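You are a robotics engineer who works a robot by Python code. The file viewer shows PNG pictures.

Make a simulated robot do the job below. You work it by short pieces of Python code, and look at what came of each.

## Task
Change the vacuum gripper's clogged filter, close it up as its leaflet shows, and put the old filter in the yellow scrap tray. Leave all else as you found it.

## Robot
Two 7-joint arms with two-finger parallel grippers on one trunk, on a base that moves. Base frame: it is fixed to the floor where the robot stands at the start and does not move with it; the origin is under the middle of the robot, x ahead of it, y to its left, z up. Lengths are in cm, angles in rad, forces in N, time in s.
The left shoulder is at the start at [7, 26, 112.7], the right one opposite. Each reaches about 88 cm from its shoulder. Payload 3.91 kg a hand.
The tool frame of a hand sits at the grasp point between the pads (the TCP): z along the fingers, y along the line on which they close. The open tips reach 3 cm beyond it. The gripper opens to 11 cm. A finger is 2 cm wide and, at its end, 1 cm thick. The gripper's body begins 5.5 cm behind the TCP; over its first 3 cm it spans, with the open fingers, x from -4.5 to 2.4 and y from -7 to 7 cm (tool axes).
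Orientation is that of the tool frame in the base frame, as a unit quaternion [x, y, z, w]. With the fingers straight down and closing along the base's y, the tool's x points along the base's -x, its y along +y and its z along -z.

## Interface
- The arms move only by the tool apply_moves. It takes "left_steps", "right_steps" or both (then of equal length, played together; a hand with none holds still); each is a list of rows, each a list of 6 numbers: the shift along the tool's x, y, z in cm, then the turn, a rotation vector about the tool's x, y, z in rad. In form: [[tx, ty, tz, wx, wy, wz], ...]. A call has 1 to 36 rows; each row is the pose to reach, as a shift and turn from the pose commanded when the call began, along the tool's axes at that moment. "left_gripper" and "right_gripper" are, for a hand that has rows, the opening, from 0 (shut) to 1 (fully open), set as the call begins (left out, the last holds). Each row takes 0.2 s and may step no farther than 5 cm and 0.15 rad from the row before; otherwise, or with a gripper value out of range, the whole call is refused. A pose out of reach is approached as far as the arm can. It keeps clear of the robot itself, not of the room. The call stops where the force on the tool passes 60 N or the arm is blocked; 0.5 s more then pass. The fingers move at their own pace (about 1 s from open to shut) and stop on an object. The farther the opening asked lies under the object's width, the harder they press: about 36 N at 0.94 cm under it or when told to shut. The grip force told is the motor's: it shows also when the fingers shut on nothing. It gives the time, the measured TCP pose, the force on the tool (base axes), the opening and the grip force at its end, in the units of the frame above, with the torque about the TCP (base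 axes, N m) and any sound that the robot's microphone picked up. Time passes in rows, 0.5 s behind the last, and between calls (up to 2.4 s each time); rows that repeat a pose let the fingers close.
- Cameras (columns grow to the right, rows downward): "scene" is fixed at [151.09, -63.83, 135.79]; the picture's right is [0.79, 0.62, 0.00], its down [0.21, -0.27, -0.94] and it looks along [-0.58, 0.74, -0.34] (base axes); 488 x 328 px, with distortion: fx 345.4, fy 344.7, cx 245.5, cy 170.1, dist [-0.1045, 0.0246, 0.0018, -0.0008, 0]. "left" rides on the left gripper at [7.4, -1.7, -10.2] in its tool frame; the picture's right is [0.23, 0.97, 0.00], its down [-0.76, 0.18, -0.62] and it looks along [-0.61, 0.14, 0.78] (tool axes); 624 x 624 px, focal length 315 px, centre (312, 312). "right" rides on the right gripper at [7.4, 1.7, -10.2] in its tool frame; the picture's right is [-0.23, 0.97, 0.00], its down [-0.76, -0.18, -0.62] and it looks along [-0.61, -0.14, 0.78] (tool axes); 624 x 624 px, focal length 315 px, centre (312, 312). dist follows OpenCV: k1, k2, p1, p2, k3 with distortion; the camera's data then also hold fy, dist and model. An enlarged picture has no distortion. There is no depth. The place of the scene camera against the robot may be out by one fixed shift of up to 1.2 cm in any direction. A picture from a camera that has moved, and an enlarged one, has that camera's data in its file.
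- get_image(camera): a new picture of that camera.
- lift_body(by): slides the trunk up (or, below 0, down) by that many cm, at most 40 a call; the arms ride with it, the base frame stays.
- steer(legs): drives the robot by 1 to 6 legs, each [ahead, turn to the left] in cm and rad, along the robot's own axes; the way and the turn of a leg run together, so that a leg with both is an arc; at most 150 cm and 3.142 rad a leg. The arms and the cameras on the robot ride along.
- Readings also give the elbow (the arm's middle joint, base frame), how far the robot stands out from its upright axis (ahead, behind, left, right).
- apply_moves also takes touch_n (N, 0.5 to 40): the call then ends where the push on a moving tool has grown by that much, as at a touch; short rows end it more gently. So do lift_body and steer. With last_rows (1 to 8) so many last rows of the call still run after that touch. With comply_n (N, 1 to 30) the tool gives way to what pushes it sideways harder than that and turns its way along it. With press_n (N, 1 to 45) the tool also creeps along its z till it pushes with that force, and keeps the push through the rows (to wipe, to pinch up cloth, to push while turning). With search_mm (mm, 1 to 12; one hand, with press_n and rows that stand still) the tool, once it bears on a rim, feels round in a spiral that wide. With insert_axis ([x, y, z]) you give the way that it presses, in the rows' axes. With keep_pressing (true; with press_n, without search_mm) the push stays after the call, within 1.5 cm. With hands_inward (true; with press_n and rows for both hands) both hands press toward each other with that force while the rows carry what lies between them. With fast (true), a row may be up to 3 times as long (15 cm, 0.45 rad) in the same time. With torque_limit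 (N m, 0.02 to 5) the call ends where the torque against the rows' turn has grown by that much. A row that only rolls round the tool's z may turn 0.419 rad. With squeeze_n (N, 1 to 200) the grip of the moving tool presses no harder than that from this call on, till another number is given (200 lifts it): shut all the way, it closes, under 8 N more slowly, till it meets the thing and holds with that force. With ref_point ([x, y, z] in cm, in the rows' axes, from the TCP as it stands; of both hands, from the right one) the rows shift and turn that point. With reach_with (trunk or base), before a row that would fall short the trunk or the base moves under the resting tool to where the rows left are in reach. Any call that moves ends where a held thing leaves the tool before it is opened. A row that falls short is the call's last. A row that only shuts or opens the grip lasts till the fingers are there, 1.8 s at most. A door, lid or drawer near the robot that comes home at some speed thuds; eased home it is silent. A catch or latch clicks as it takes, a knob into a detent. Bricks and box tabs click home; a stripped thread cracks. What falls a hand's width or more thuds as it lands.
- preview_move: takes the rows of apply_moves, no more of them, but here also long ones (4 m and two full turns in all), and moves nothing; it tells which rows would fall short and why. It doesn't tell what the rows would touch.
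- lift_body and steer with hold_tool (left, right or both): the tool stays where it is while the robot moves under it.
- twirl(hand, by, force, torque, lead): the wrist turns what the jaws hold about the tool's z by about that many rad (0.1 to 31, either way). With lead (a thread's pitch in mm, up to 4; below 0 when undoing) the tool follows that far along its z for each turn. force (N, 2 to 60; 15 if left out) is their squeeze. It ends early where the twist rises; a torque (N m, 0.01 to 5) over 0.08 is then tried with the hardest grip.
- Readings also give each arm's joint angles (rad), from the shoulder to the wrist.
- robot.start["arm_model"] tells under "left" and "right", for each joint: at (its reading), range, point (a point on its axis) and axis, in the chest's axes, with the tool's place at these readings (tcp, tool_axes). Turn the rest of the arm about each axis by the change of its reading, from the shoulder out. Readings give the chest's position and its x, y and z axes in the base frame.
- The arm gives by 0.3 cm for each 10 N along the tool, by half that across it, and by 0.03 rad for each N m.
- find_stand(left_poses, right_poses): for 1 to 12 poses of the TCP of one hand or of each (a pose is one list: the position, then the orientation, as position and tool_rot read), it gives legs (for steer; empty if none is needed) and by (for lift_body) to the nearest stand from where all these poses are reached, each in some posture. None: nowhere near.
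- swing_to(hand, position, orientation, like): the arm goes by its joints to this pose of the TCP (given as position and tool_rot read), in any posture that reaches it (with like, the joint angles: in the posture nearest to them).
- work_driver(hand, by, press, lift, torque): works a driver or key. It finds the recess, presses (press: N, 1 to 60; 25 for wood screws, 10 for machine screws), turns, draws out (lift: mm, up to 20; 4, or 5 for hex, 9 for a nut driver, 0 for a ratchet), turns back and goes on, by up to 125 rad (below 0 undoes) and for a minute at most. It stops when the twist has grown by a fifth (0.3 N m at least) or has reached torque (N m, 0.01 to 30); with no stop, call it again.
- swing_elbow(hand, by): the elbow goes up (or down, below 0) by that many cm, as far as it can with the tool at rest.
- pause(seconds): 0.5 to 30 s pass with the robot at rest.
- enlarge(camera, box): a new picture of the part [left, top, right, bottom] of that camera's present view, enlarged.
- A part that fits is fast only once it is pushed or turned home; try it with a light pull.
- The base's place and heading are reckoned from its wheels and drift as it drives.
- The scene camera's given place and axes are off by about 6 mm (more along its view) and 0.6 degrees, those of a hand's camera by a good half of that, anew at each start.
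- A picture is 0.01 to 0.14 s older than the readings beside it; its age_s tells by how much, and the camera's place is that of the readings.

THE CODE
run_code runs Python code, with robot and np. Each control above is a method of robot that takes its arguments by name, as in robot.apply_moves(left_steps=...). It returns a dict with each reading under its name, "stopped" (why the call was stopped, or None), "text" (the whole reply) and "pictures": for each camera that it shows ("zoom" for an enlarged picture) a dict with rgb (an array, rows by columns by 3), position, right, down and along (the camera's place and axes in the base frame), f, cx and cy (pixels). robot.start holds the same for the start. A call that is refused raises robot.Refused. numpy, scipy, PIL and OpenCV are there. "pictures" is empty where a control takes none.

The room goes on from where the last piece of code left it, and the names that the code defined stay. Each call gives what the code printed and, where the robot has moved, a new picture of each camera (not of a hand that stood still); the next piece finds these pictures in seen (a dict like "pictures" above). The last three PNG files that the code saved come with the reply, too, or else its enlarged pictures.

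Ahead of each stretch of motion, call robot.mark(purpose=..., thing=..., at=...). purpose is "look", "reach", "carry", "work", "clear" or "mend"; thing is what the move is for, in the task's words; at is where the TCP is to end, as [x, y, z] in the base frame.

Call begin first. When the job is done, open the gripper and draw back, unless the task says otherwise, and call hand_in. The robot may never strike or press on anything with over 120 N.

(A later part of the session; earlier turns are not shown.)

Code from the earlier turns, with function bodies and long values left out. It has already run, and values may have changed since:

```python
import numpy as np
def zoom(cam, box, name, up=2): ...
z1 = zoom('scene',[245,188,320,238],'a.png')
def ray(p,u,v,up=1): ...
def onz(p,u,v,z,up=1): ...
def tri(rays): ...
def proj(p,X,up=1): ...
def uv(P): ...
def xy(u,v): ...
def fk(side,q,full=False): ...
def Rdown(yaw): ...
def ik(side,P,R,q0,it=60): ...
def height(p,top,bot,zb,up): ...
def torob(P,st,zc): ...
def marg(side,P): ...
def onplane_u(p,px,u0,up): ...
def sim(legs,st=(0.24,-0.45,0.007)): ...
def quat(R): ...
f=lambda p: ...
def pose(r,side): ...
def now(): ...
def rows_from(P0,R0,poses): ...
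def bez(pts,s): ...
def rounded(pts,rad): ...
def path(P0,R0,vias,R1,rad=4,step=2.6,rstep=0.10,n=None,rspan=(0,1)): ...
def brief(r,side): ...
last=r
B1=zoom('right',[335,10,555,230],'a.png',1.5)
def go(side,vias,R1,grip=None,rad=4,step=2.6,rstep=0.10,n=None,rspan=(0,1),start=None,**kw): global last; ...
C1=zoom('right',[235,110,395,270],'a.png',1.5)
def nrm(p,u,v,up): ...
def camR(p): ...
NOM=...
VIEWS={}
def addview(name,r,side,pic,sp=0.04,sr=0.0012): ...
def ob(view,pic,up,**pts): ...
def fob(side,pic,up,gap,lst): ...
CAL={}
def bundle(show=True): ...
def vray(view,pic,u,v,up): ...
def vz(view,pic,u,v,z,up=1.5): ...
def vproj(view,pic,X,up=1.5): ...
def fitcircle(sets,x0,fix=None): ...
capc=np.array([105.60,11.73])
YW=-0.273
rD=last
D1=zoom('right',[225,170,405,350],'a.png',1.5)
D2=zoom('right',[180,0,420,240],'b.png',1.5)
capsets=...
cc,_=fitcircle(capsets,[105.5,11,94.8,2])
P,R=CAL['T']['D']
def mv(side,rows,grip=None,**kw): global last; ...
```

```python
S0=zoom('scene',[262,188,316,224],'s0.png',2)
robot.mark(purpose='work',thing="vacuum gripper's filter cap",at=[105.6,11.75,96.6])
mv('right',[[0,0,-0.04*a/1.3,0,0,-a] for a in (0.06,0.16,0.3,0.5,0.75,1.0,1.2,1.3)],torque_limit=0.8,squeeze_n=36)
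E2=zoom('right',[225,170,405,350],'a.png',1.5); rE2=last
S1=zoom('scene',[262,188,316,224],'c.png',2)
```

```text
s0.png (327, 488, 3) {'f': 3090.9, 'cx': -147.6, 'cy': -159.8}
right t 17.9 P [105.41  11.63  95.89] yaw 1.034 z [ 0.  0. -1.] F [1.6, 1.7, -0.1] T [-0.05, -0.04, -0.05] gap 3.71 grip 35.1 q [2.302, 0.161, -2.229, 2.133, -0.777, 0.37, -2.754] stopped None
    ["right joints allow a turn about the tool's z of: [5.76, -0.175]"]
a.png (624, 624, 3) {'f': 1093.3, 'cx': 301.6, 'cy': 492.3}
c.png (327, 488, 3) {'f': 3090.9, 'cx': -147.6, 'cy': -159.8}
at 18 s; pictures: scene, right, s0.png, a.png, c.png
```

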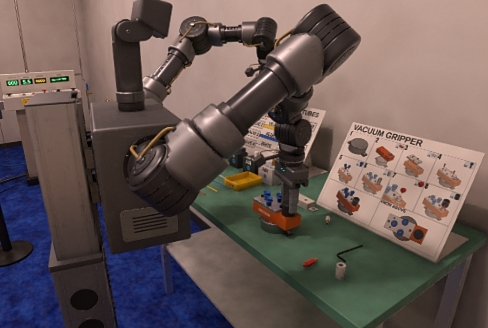

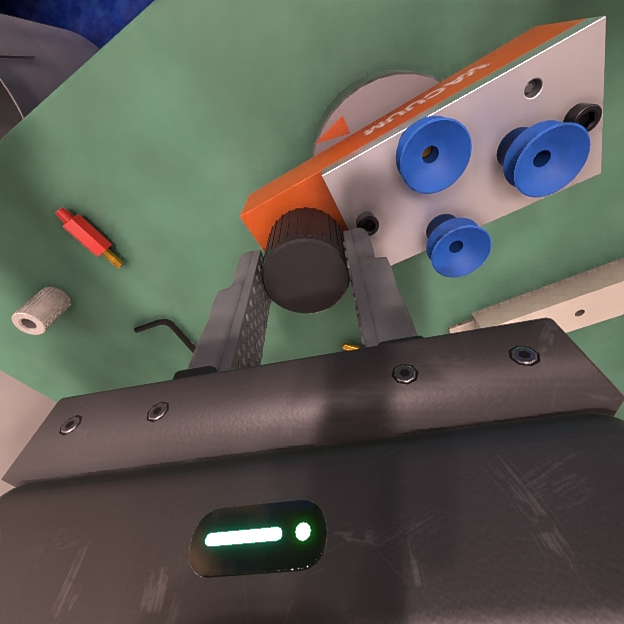

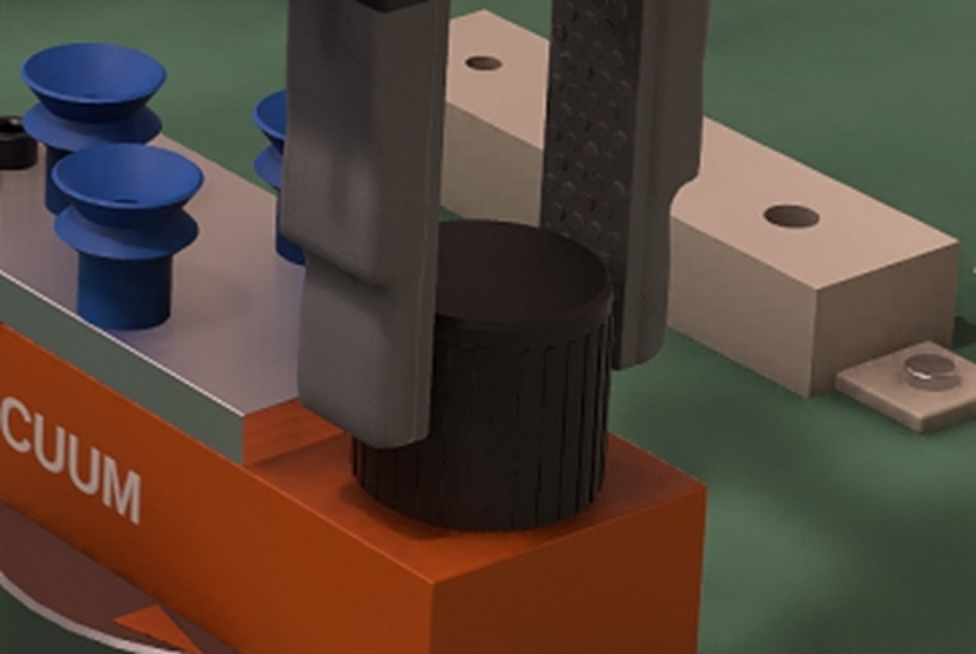

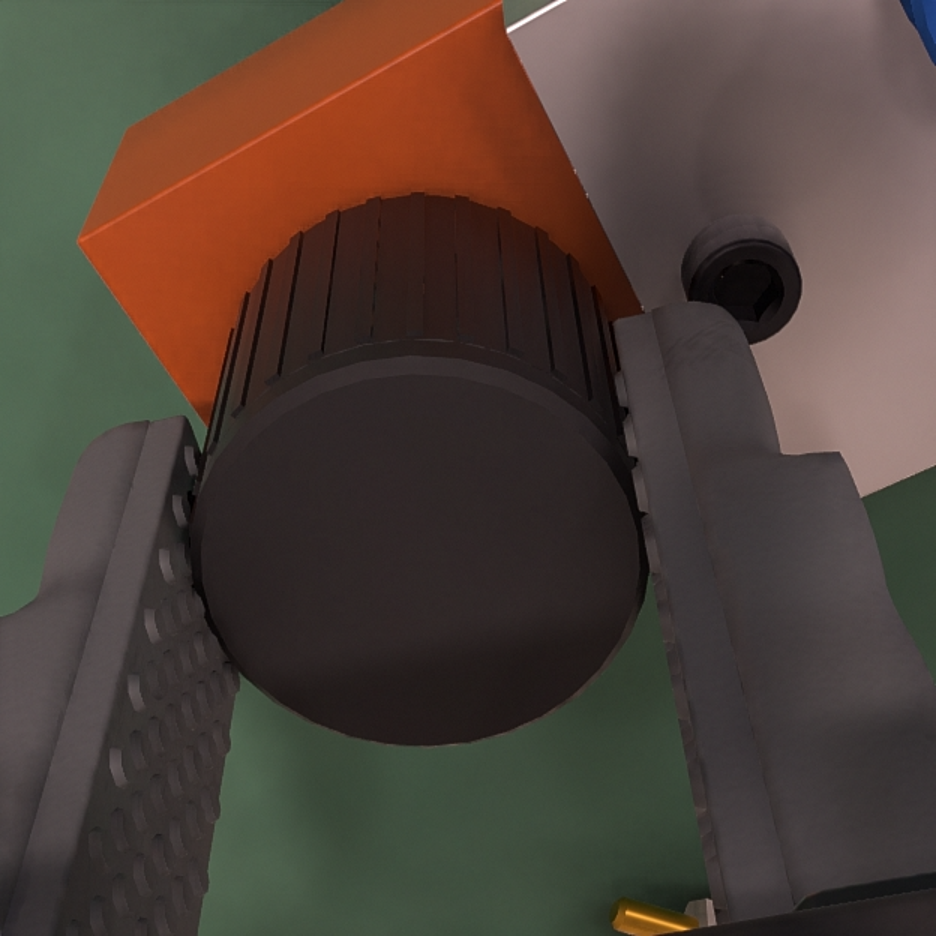

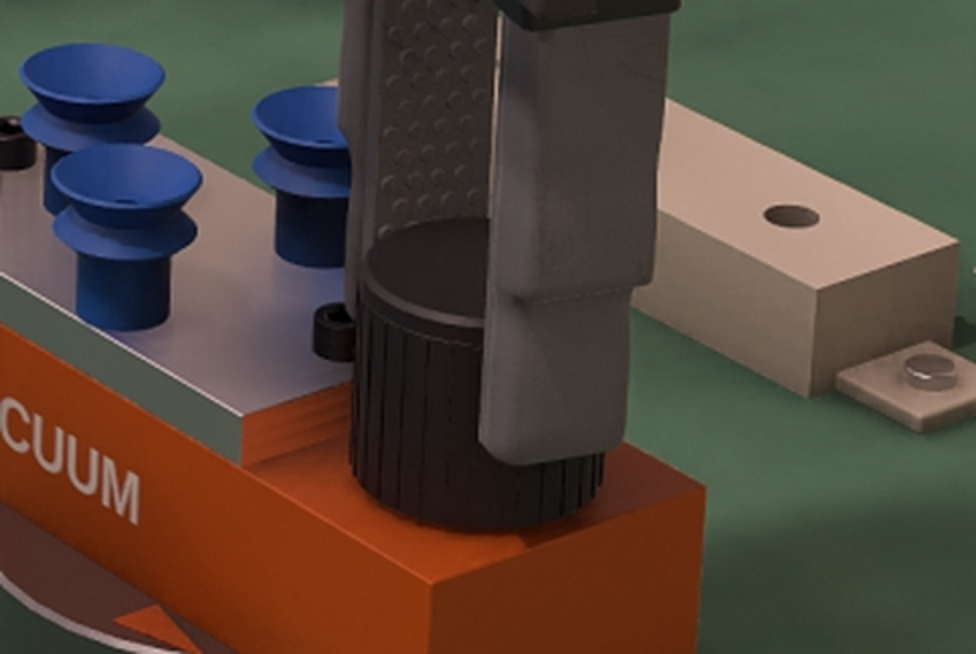

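```python
E2full=seen['right']
E2b=zoom('right',[0,190,170,360],'e2b.png',1.5)
E2c=zoom('right',[380,0,624,290],'e2c.png',1.5)
E2d=zoom('right',[430,220,624,380],'e2d.png',1.5)
mv('right',[[0,0,-d,0,0,0] for d in (0.05,0.1,0.15,0.2,0.2)],touch_n=5)
S2=zoom('scene',[262,188,316,224],'c.png',2)
```

```text
e2b.png (624, 624, 3) {'f': 1157.6, 'cx': 1145.2, 'cy': 447.8}
e2c.png (624, 624, 3) {'f': 678.6, 'cx': -47.3, 'cy': 671.3}
e2d.png (624, 624, 3) {'f': 1014.4, 'cx': -379.5, 'cy': 350.6}
right t 19.1 P [105.55  11.78  95.9 ] yaw 1.034 z [ 0.001 -0.002 -1.   ] F [-1.1, -0.1, -3.7] T [-0.01, -0.08, 0.07] gap 3.71 grip 34.8 q [2.302, 0.161, -2.229, 2.129, -0.778, 0.374, -2.756] stopped None
    ["right joints allow a turn about the tool's z of: [5.76, -0.175]"]
c.png (327, 488, 3) {'f': 3090.9, 'cx': -147.6, 'cy': -159.8}
at 19 s; pictures: scene, e2c.png, e2d.png, c.png
```

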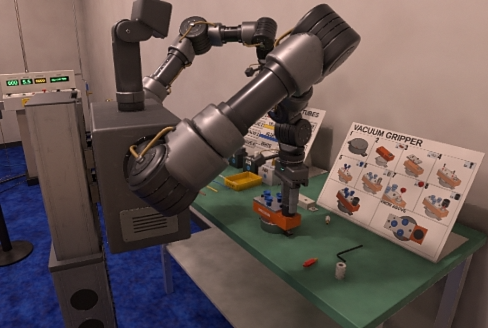

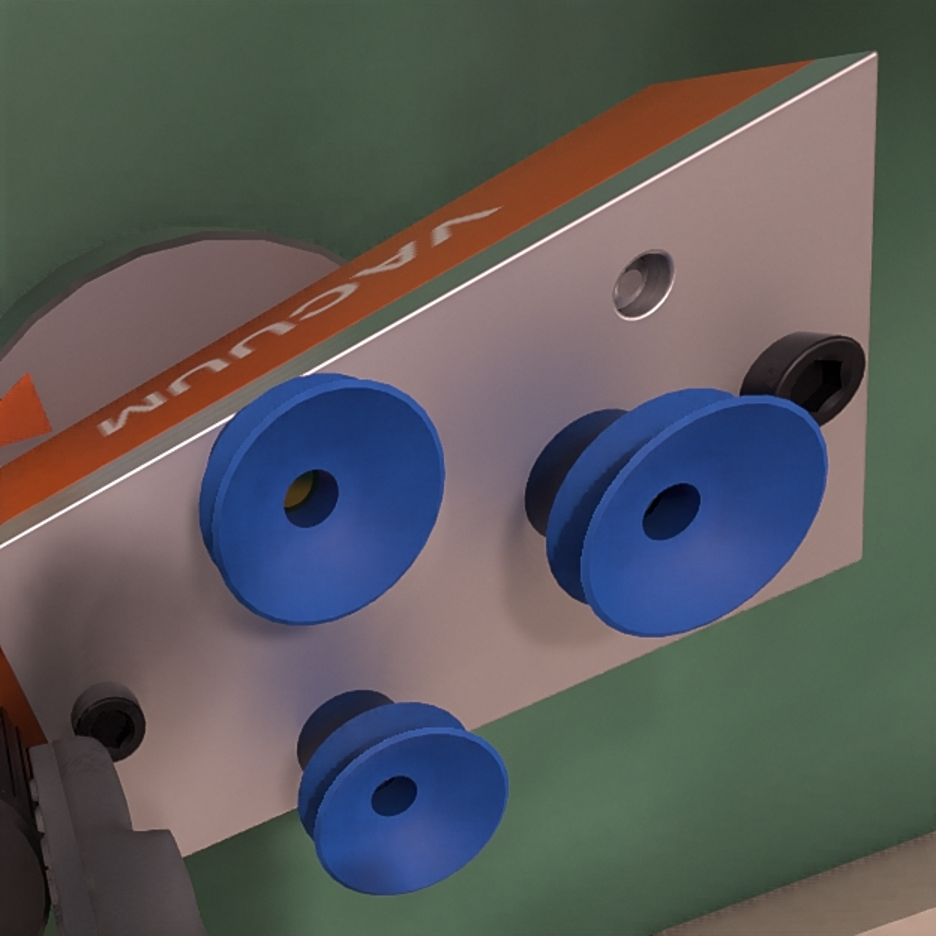

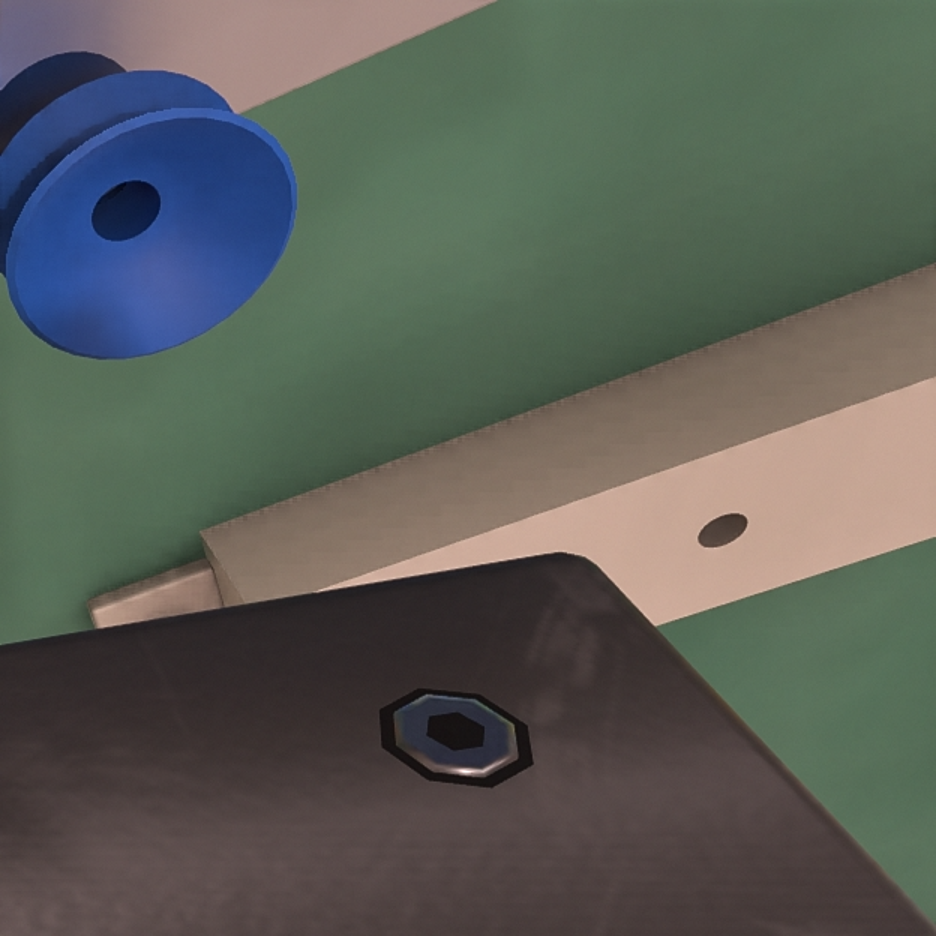

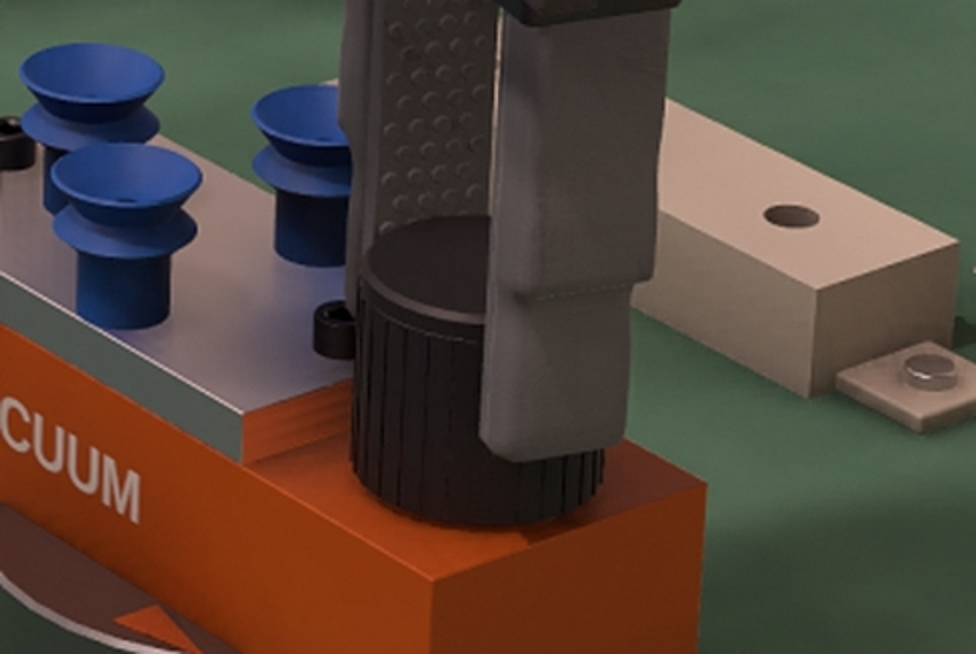

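```python
def rollrows(a,dz=0,mx=0.40,off=(0,0,0)):
    n=int(np.ceil(abs(a)/mx))+2
    w=np.ones(n); w[0]=w[-1]=0.35; w[1]=w[-2]=0.7
    S=np.cumsum(w)/w.sum()
    return [[off[0],off[1],off[2]+dz*s,0,0,a*s] for s in S]
mv('right',[[0,0,0.1,0,0,0],[0,0,0.18,0,0,0],[0,0,0.18,0,0,0]]+rollrows(5.5,0,off=(0,0,0.18)),grip=0.44)
G0=zoom('right',[225,170,405,350],'a.png',1.5); rG=last
```

```text
right t 23.7 P [105.38  11.8   95.96] yaw 1.809 z [ 0.001  0.007 -1.   ] F [0.0, -0.1, -0.2] T [0.0, -0.01, 0.01] gap 4.8 grip 0.0 q [2.136, 0.251, -1.976, 2.129, -1.07, 0.33, 2.726] stopped None
    ["right joints allow a turn about the tool's z of: [0.175, -5.76]"]
a.png (624, 624, 3) {'f': 1093.3, 'cx': 301.6, 'cy': 492.3}
at 24 s; pictures: scene, right, a.png
```

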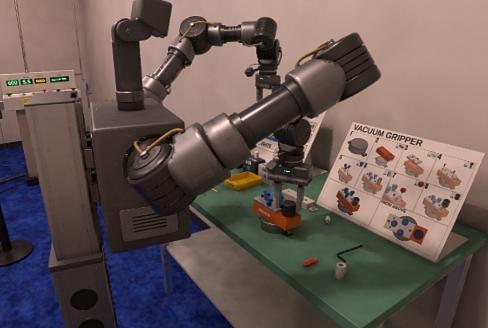

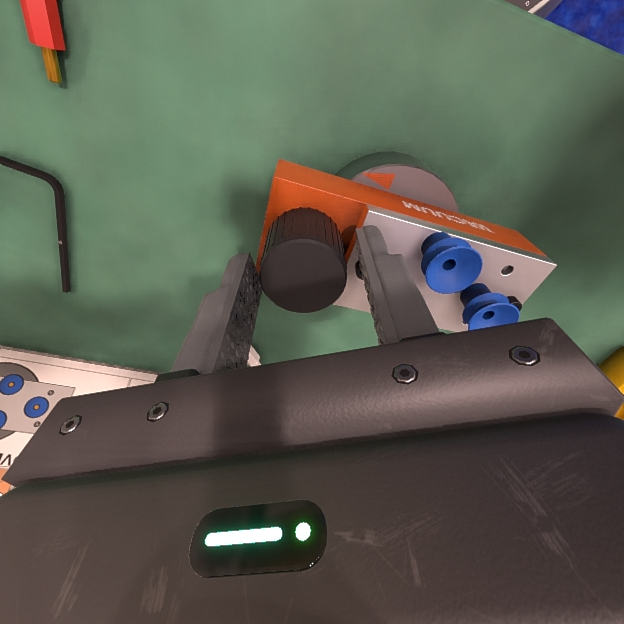

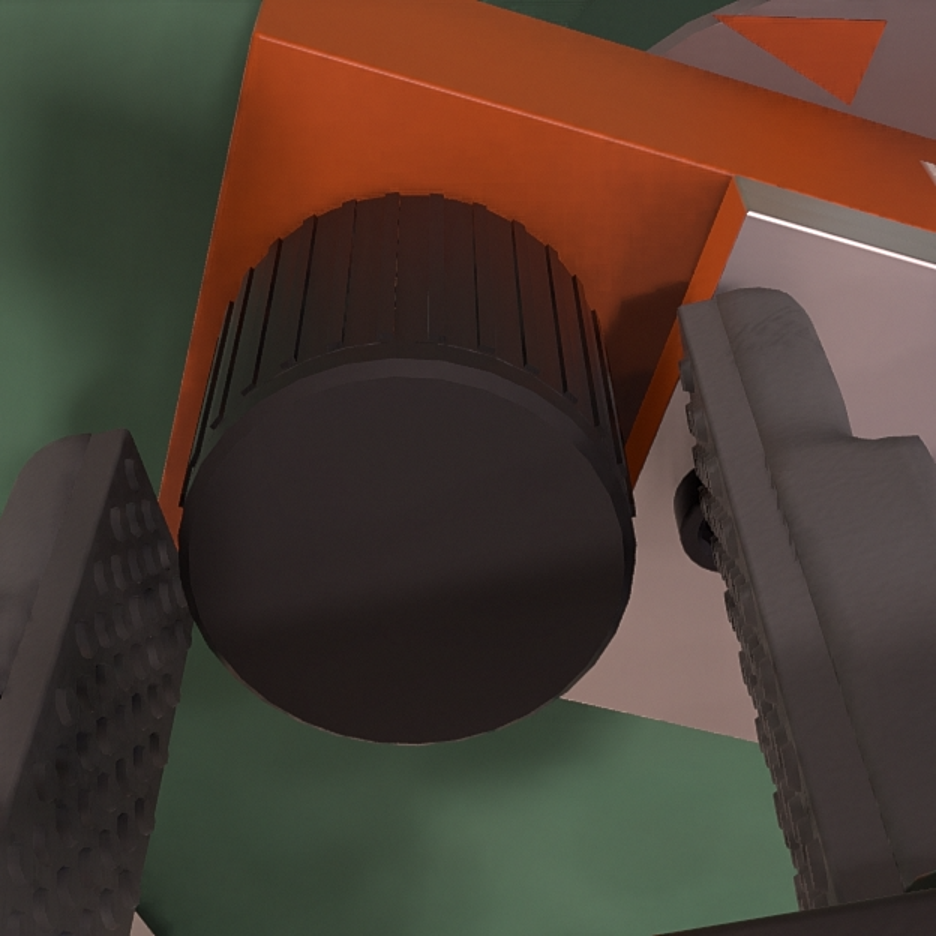

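```python
Gfull=seen['right']
mv('right',[[0,0,0,0,0,0]]*2+rollrows(-5.5,-0.24),grip=0.0,squeeze_n=25)
H0=zoom('right',[225,170,405,350],'a.png',1.5); rH=last
S3=zoom('scene',[262,188,316,224],'c.png',2)
```

```text
right t 28.4 P [105.58  11.78  96.07] yaw 1.031 z [ 0.  0. -1.] F [0.7, -0.8, -2.3] T [0.01, -0.1, -0.04] gap 3.72 grip 24.2 q [2.306, 0.161, -2.231, 2.135, -0.773, 0.368, -2.751] stopped None
    ["right joints allow a turn about the tool's z of: [5.76, -0.175]"]
a.png (624, 624, 3) {'f': 1093.3, 'cx': 301.6, 'cy': 492.3}
c.png (327, 488, 3) {'f': 3090.9, 'cx': -147.6, 'cy': -159.8}
at 28 s; pictures: scene, right, a.png, c.png
```

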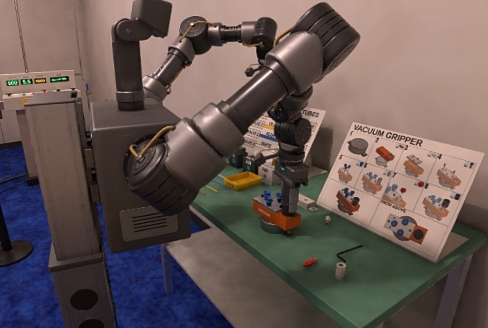

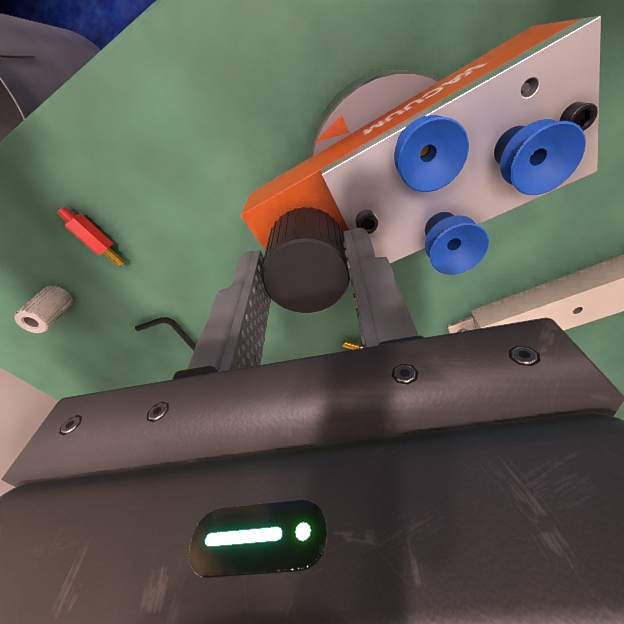

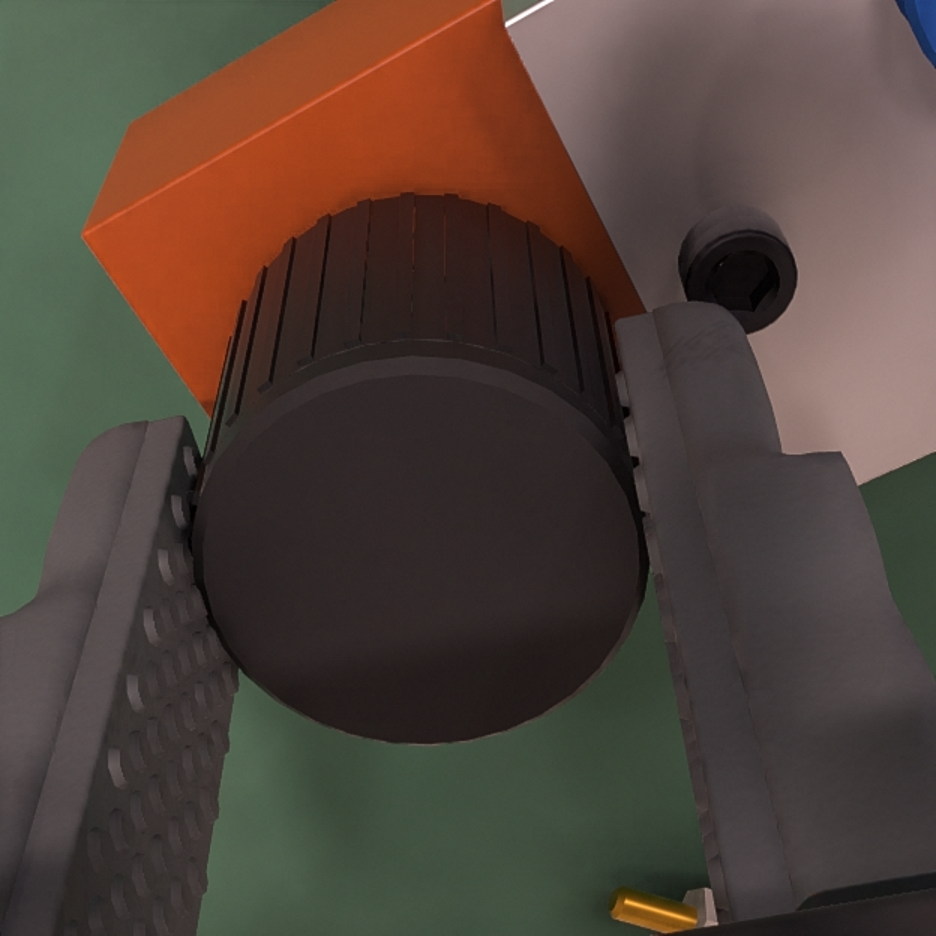

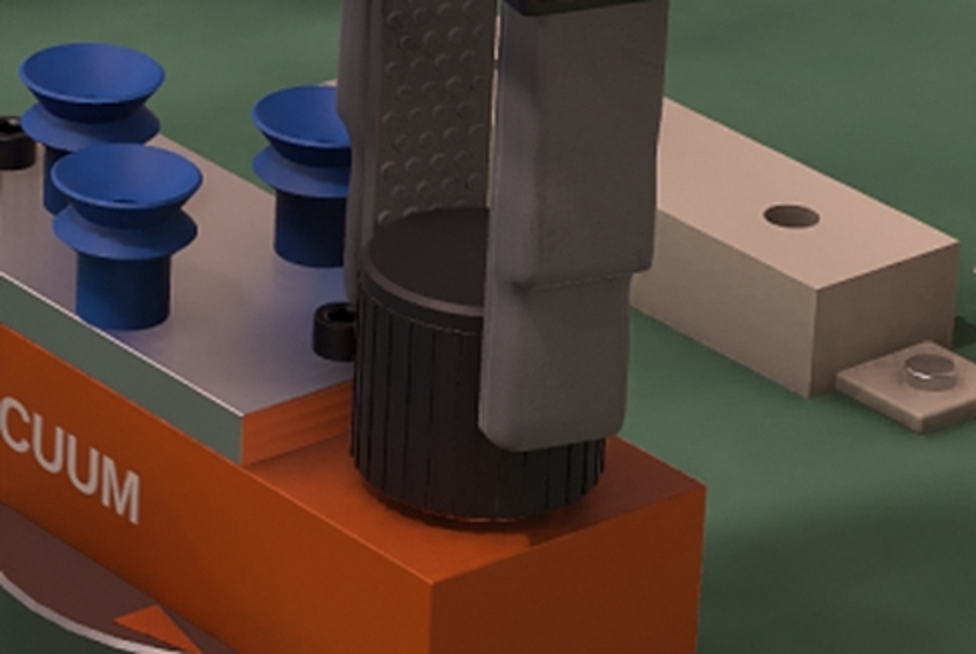

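```python
mv('right',[[0,0,0.05,0,0,0]]*2+rollrows(5.5,0,off=(0,0,0.06)),grip=0.44)
mv('right',[[0,0,0,0,0,0]]*2+rollrows(-5.5,-0.27),grip=0.0,squeeze_n=25)
S3=zoom('scene',[262,188,316,224],'c.png',2)
```

```text
right t 32.7 P [105.53  11.63  96.11] yaw 1.809 z [ 0.001  0.007 -1.   ] F [0.4, 0.9, -0.2] T [-0.03, 0.02, 0.0] gap 4.8 grip 0.0 q [2.138, 0.253, -1.97, 2.128, -1.075, 0.335, 2.724] stopped None
    ["right joints allow a turn about the tool's z of: [0.175, -5.76]"]
right t 37.4 P [105.64  11.66  96.26] yaw 1.033 z [-0.002 -0.001 -1.   ] F [3.0, 1.5, -0.9] T [-0.01, -0.03, -0.01] gap 3.71 grip 24.1 q [2.309, 0.162, -2.225, 2.131, -0.778, 0.38, -2.756] stopped None
    ["right joints allow a turn about the tool's z of: [5.76, -0.175]"]
c.png (327, 488, 3) {'f': 3090.9, 'cx': -147.6, 'cy': -159.8}
at 37 s; pictures: scene, c.png
```

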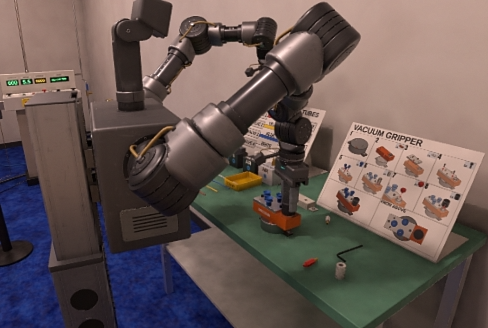

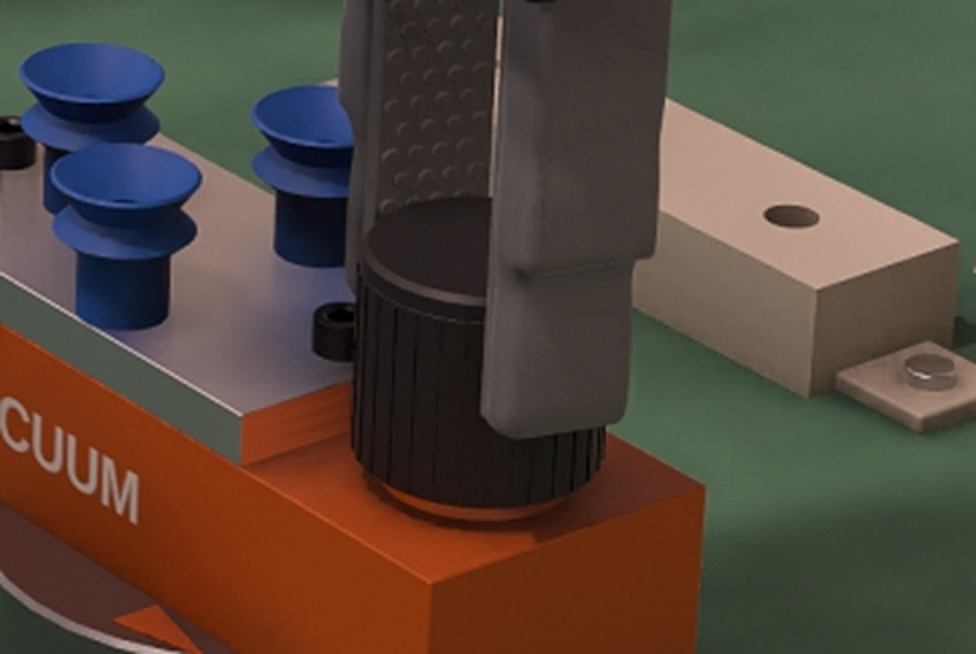

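```python
mv('right',[[0,0,-d,0,0,0] for d in (0.05,0.1,0.15,0.2,0.25)],touch_n=3)
S3=zoom('scene',[262,188,316,224],'c.png',2)
H0=zoom('right',[225,170,405,350],'a.png',1.5)
```

```text
right t 38.8 P [105.64  11.65  96.26] yaw 1.031 z [-0.002 -0.001 -1.   ] F [2.8, 0.9, -1.8] T [-0.04, 0.02, 0.03] gap 3.71 grip 23.8 q [2.307, 0.164, -2.224, 2.131, -0.78, 0.379, -2.752] stopped stopped in row 4 (right hand): the force on the tool changed by as much as was asked; the commanded pose now lies on the row's line, as far along as the tool got
    ["right joints allow a turn about the tool's z of: [5.76, -0.175]", "stopped in row 4 (right hand): the force on the tool changed by as much as was asked; the commanded pose now lies on the row's line, as far along as the tool got"]
c.png (327, 488, 3) {'f': 3090.9, 'cx': -147.6, 'cy': -159.8}
a.png (624, 624, 3) {'f': 1093.3, 'cx': 301.6, 'cy': 492.3}
at 39 s; pictures: scene, c.png, a.png
```

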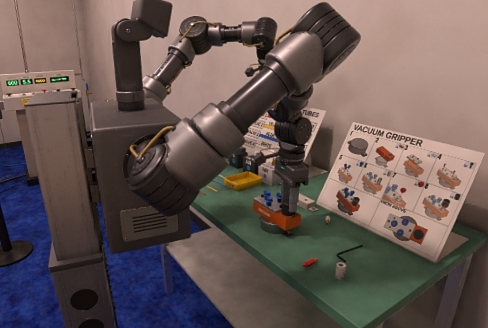

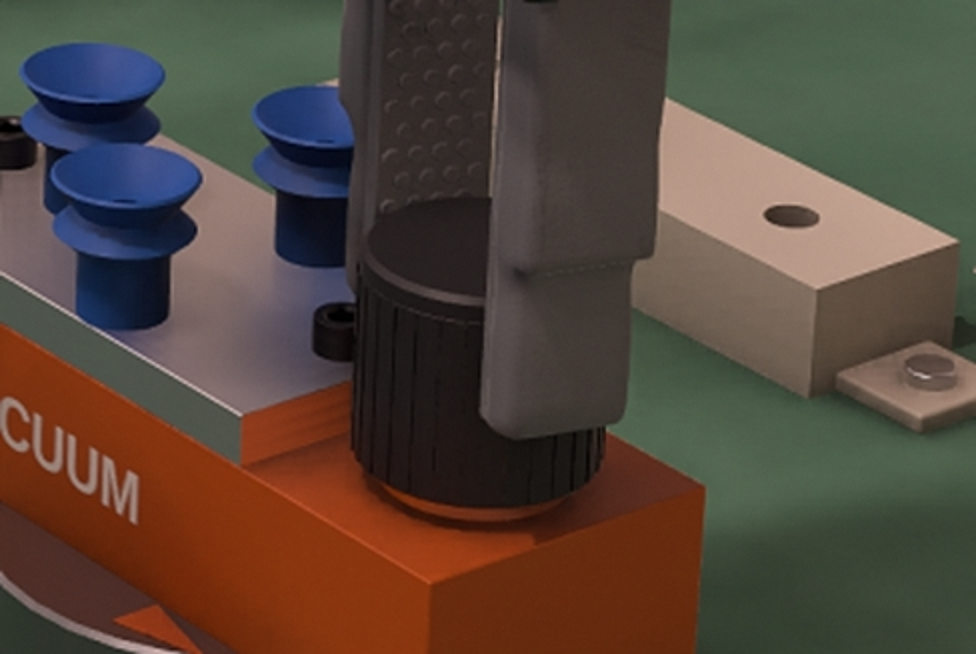

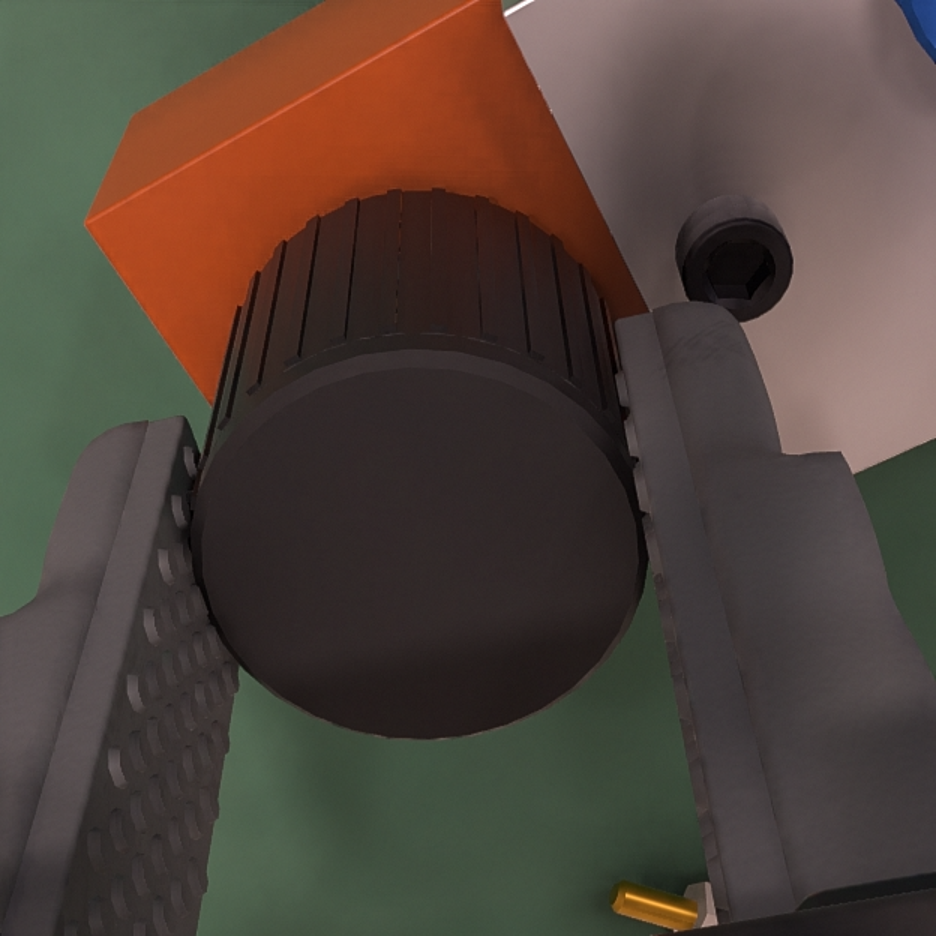

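```python
mv('right',[[0,0,0.03,0,0,0]]*2+rollrows(5.5,0,off=(0,-0.02,0.04)),grip=0.44)
mv('right',[[0,0,0,0,0,0]]*2+rollrows(-5.5,-0.32),grip=0.0,squeeze_n=25)
S3=zoom('scene',[262,188,316,224],'c.png',2)
```

```text
right t 43.1 P [105.42  11.66  96.26] yaw 1.815 z [-0.003  0.005 -1.   ] F [-0.5, -1.0, 0.1] T [0.01, -0.03, -0.01] gap 4.83 grip 0.1 q [2.138, 0.26, -1.962, 2.129, -1.08, 0.34, 2.719] stopped None
    ["right joints allow a turn about the tool's z of: [0.175, -5.76]"]
right t 48.0 P [105.5   11.72  96.56] yaw 1.034 z [ 0.001  0.003 -1.   ] F [2.0, 0.2, -2.6] T [-0.07, -0.08, -0.04] gap 3.73 grip 23.4 q [2.304, 0.173, -2.206, 2.135, -0.799, 0.377, -2.754] stopped None
    ["right joints allow a turn about the tool's z of: [5.76, -0.175]"]
c.png (327, 488, 3) {'f': 3090.9, 'cx': -147.6, 'cy': -159.8}
at 48 s; pictures: scene, c.png
```

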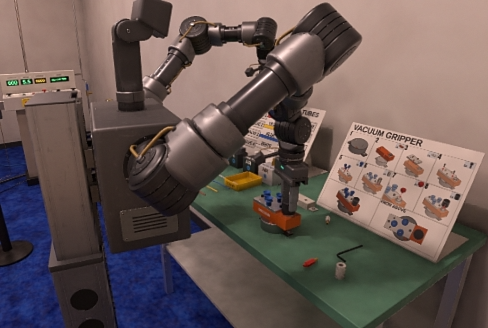

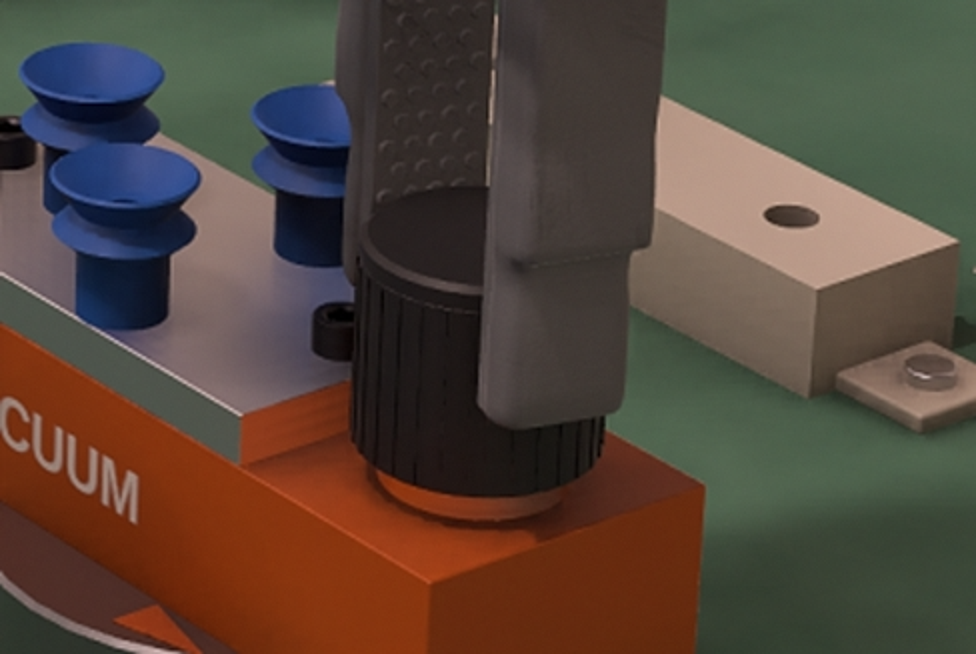

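```python
mv('right',[[0,0,0.08,0,0,0]]*2+rollrows(5.5,0,off=(0,0,0.1)),grip=0.44)
mv('right',[[0,0,0,0,0,0]]*2+rollrows(-5.5,-0.33),grip=0.0,squeeze_n=25)
S3=zoom('scene',[262,188,316,224],'c.png',2)
```

```text
right t 52.2 P [105.53  11.74  96.6 ] yaw 1.812 z [-0.001  0.006 -1.   ] F [-0.7, 0.4, 1.0] T [-0.01, 0.0, -0.02] gap 4.82 grip 0.1 q [2.142, 0.262, -1.962, 2.126, -1.082, 0.344, 2.717] stopped None
    ["right joints allow a turn about the tool's z of: [0.175, -5.76]"]
right t 57.0 P [105.46  11.75  96.8 ] yaw 1.036 z [-0.004  0.002 -1.   ] F [0.1, 0.1, 0.5] T [0.03, -0.07, -0.01] gap 3.72 grip 23.4 q [2.309, 0.176, -2.206, 2.133, -0.798, 0.384, -2.758] stopped None
    ["right joints allow a turn about the tool's z of: [5.76, -0.175]"]
c.png (327, 488, 3) {'f': 3090.9, 'cx': -147.6, 'cy': -159.8}
at 57 s; pictures: scene, right, c.png
```

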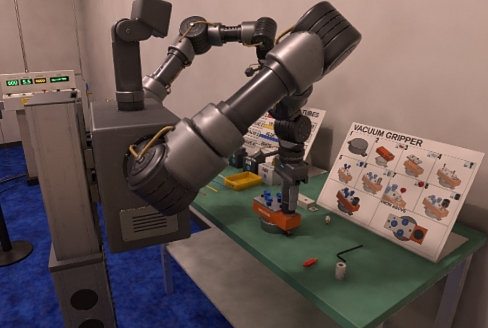

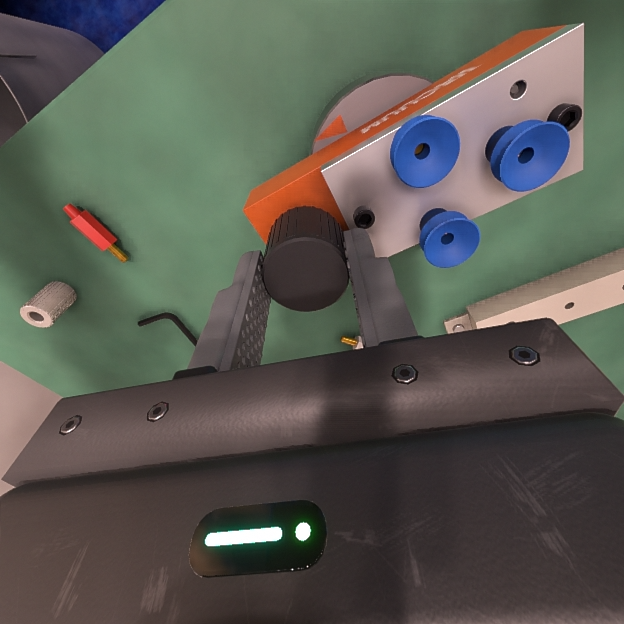

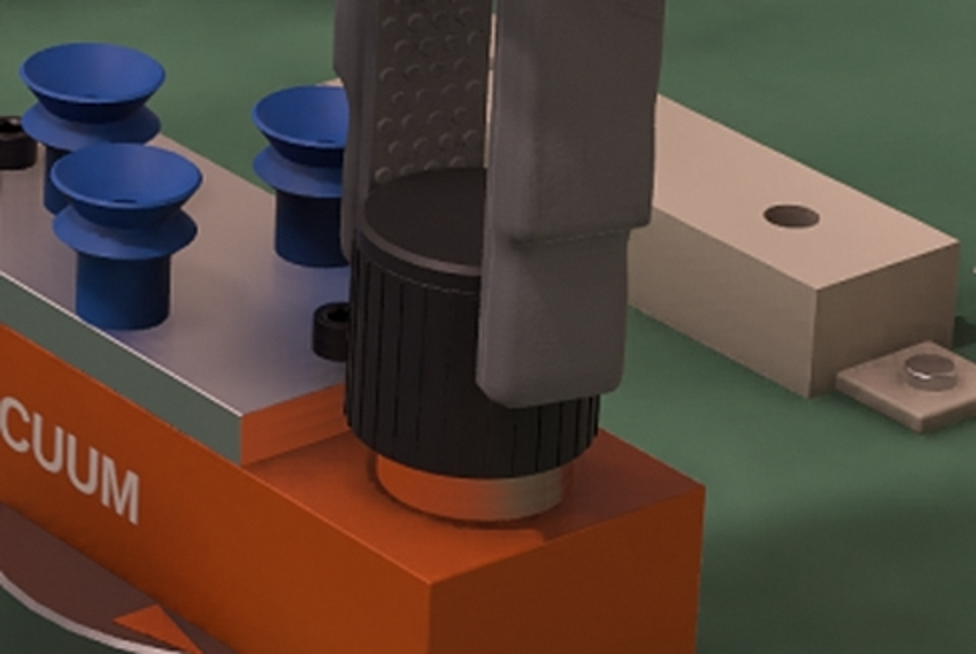

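```python
rFree=last; HF=zoom('right',[225,170,405,350],'hf.png',1.5)
robot.mark(purpose='carry',thing="vacuum gripper's filter cap",at=[115.5,14.5,89.7])
mv('right',[[0,0,-d,0,0,0] for d in (0.2,0.6,1.1,1.6,2.1,2.6,3.1,3.6)],touch_n=3.5)
S4=zoom('scene',[262,184,316,220],'c.png',2)
```

```text
hf.png (624, 624, 3) {'f': 1093.3, 'cx': 301.6, 'cy': 492.3}
right t 59.0 P [105.55  11.68 100.41] yaw 1.033 z [-0.005  0.002 -1.   ] F [0.7, -0.4, 0.3] T [-0.03, -0.01, -0.01] gap 3.72 grip 23.3 q [2.395, 0.195, -2.185, 2.119, -0.803, 0.489, -2.768] stopped None
    ["right joints allow a turn about the tool's z of: [5.76, -0.175]"]
c.png (327, 488, 3) {'f': 3096.0, 'cx': -147.9, 'cy': -124.2}
at 59 s; pictures: scene, right, hf.png, c.png
```

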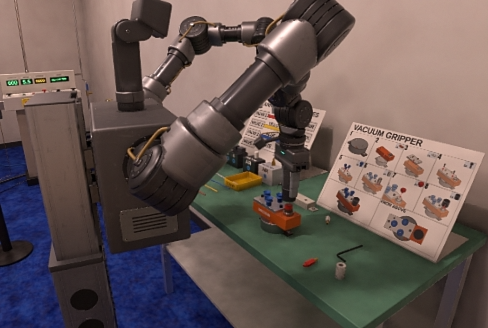

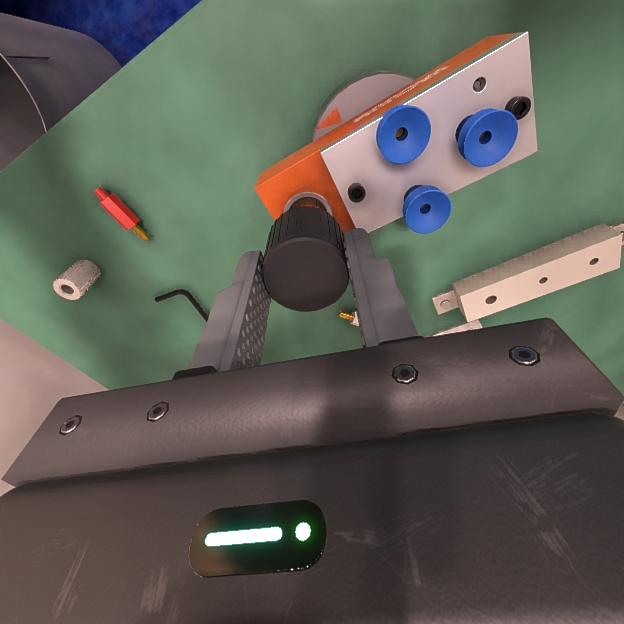

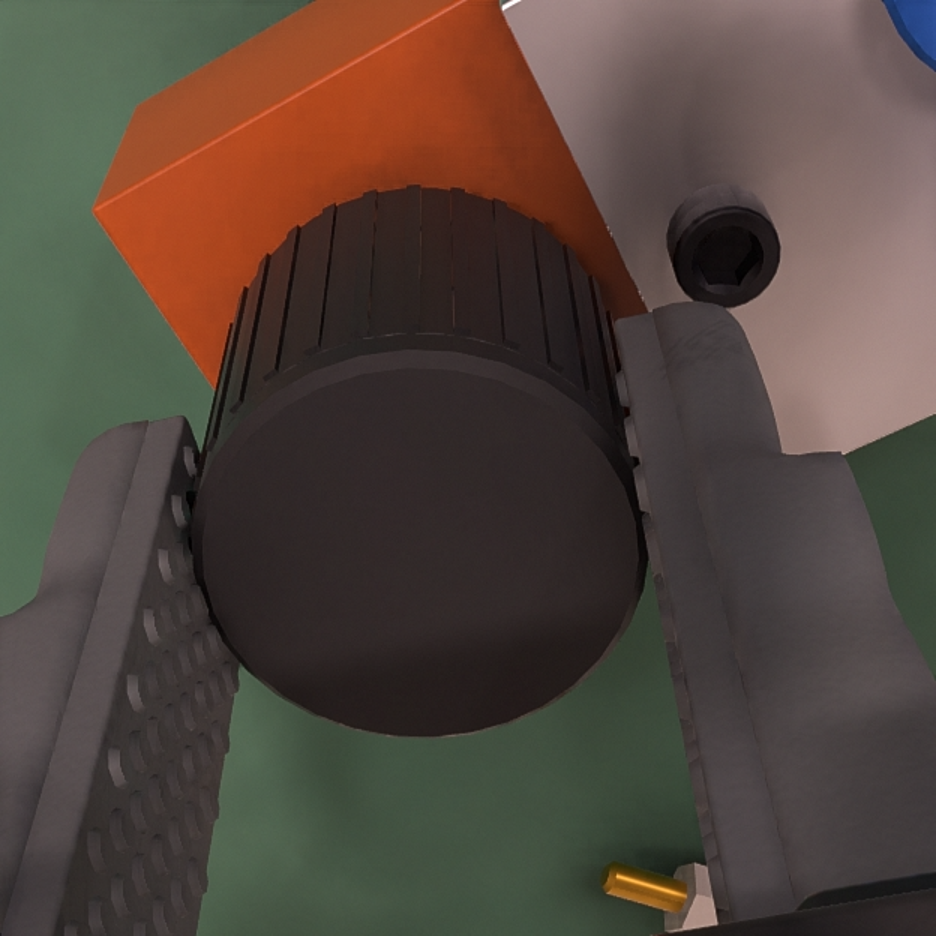

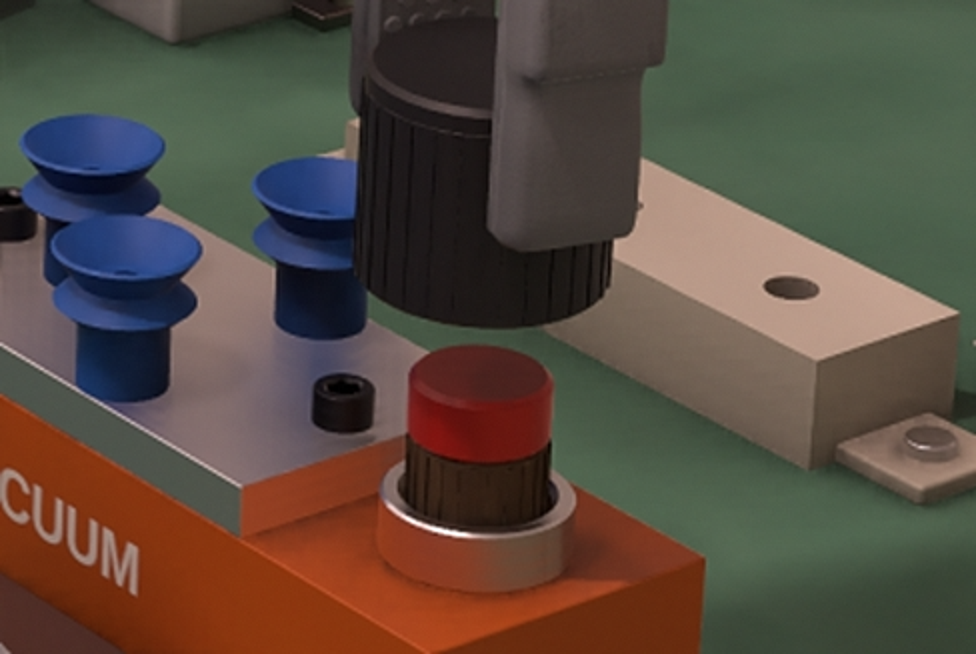

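```python
rI=last
I1=zoom('right',[240,20,550,250],'a.png',1.5)
I2=zoom('right',[420,180,624,384],'b.png',1.5)
I3=zoom('right',[40,170,200,330],'c.png',1.5)
```

```text
a.png (624, 624, 3) {'f': 634.8, 'cx': 144.9, 'cy': 628.0}
b.png (624, 624, 3) {'f': 964.7, 'cx': -330.4, 'cy': 403.8}
c.png (624, 624, 3) {'f': 1229.9, 'cx': 1060.8, 'cy': 553.8}
at 59 s; pictures: a.png, b.png, c.png
```

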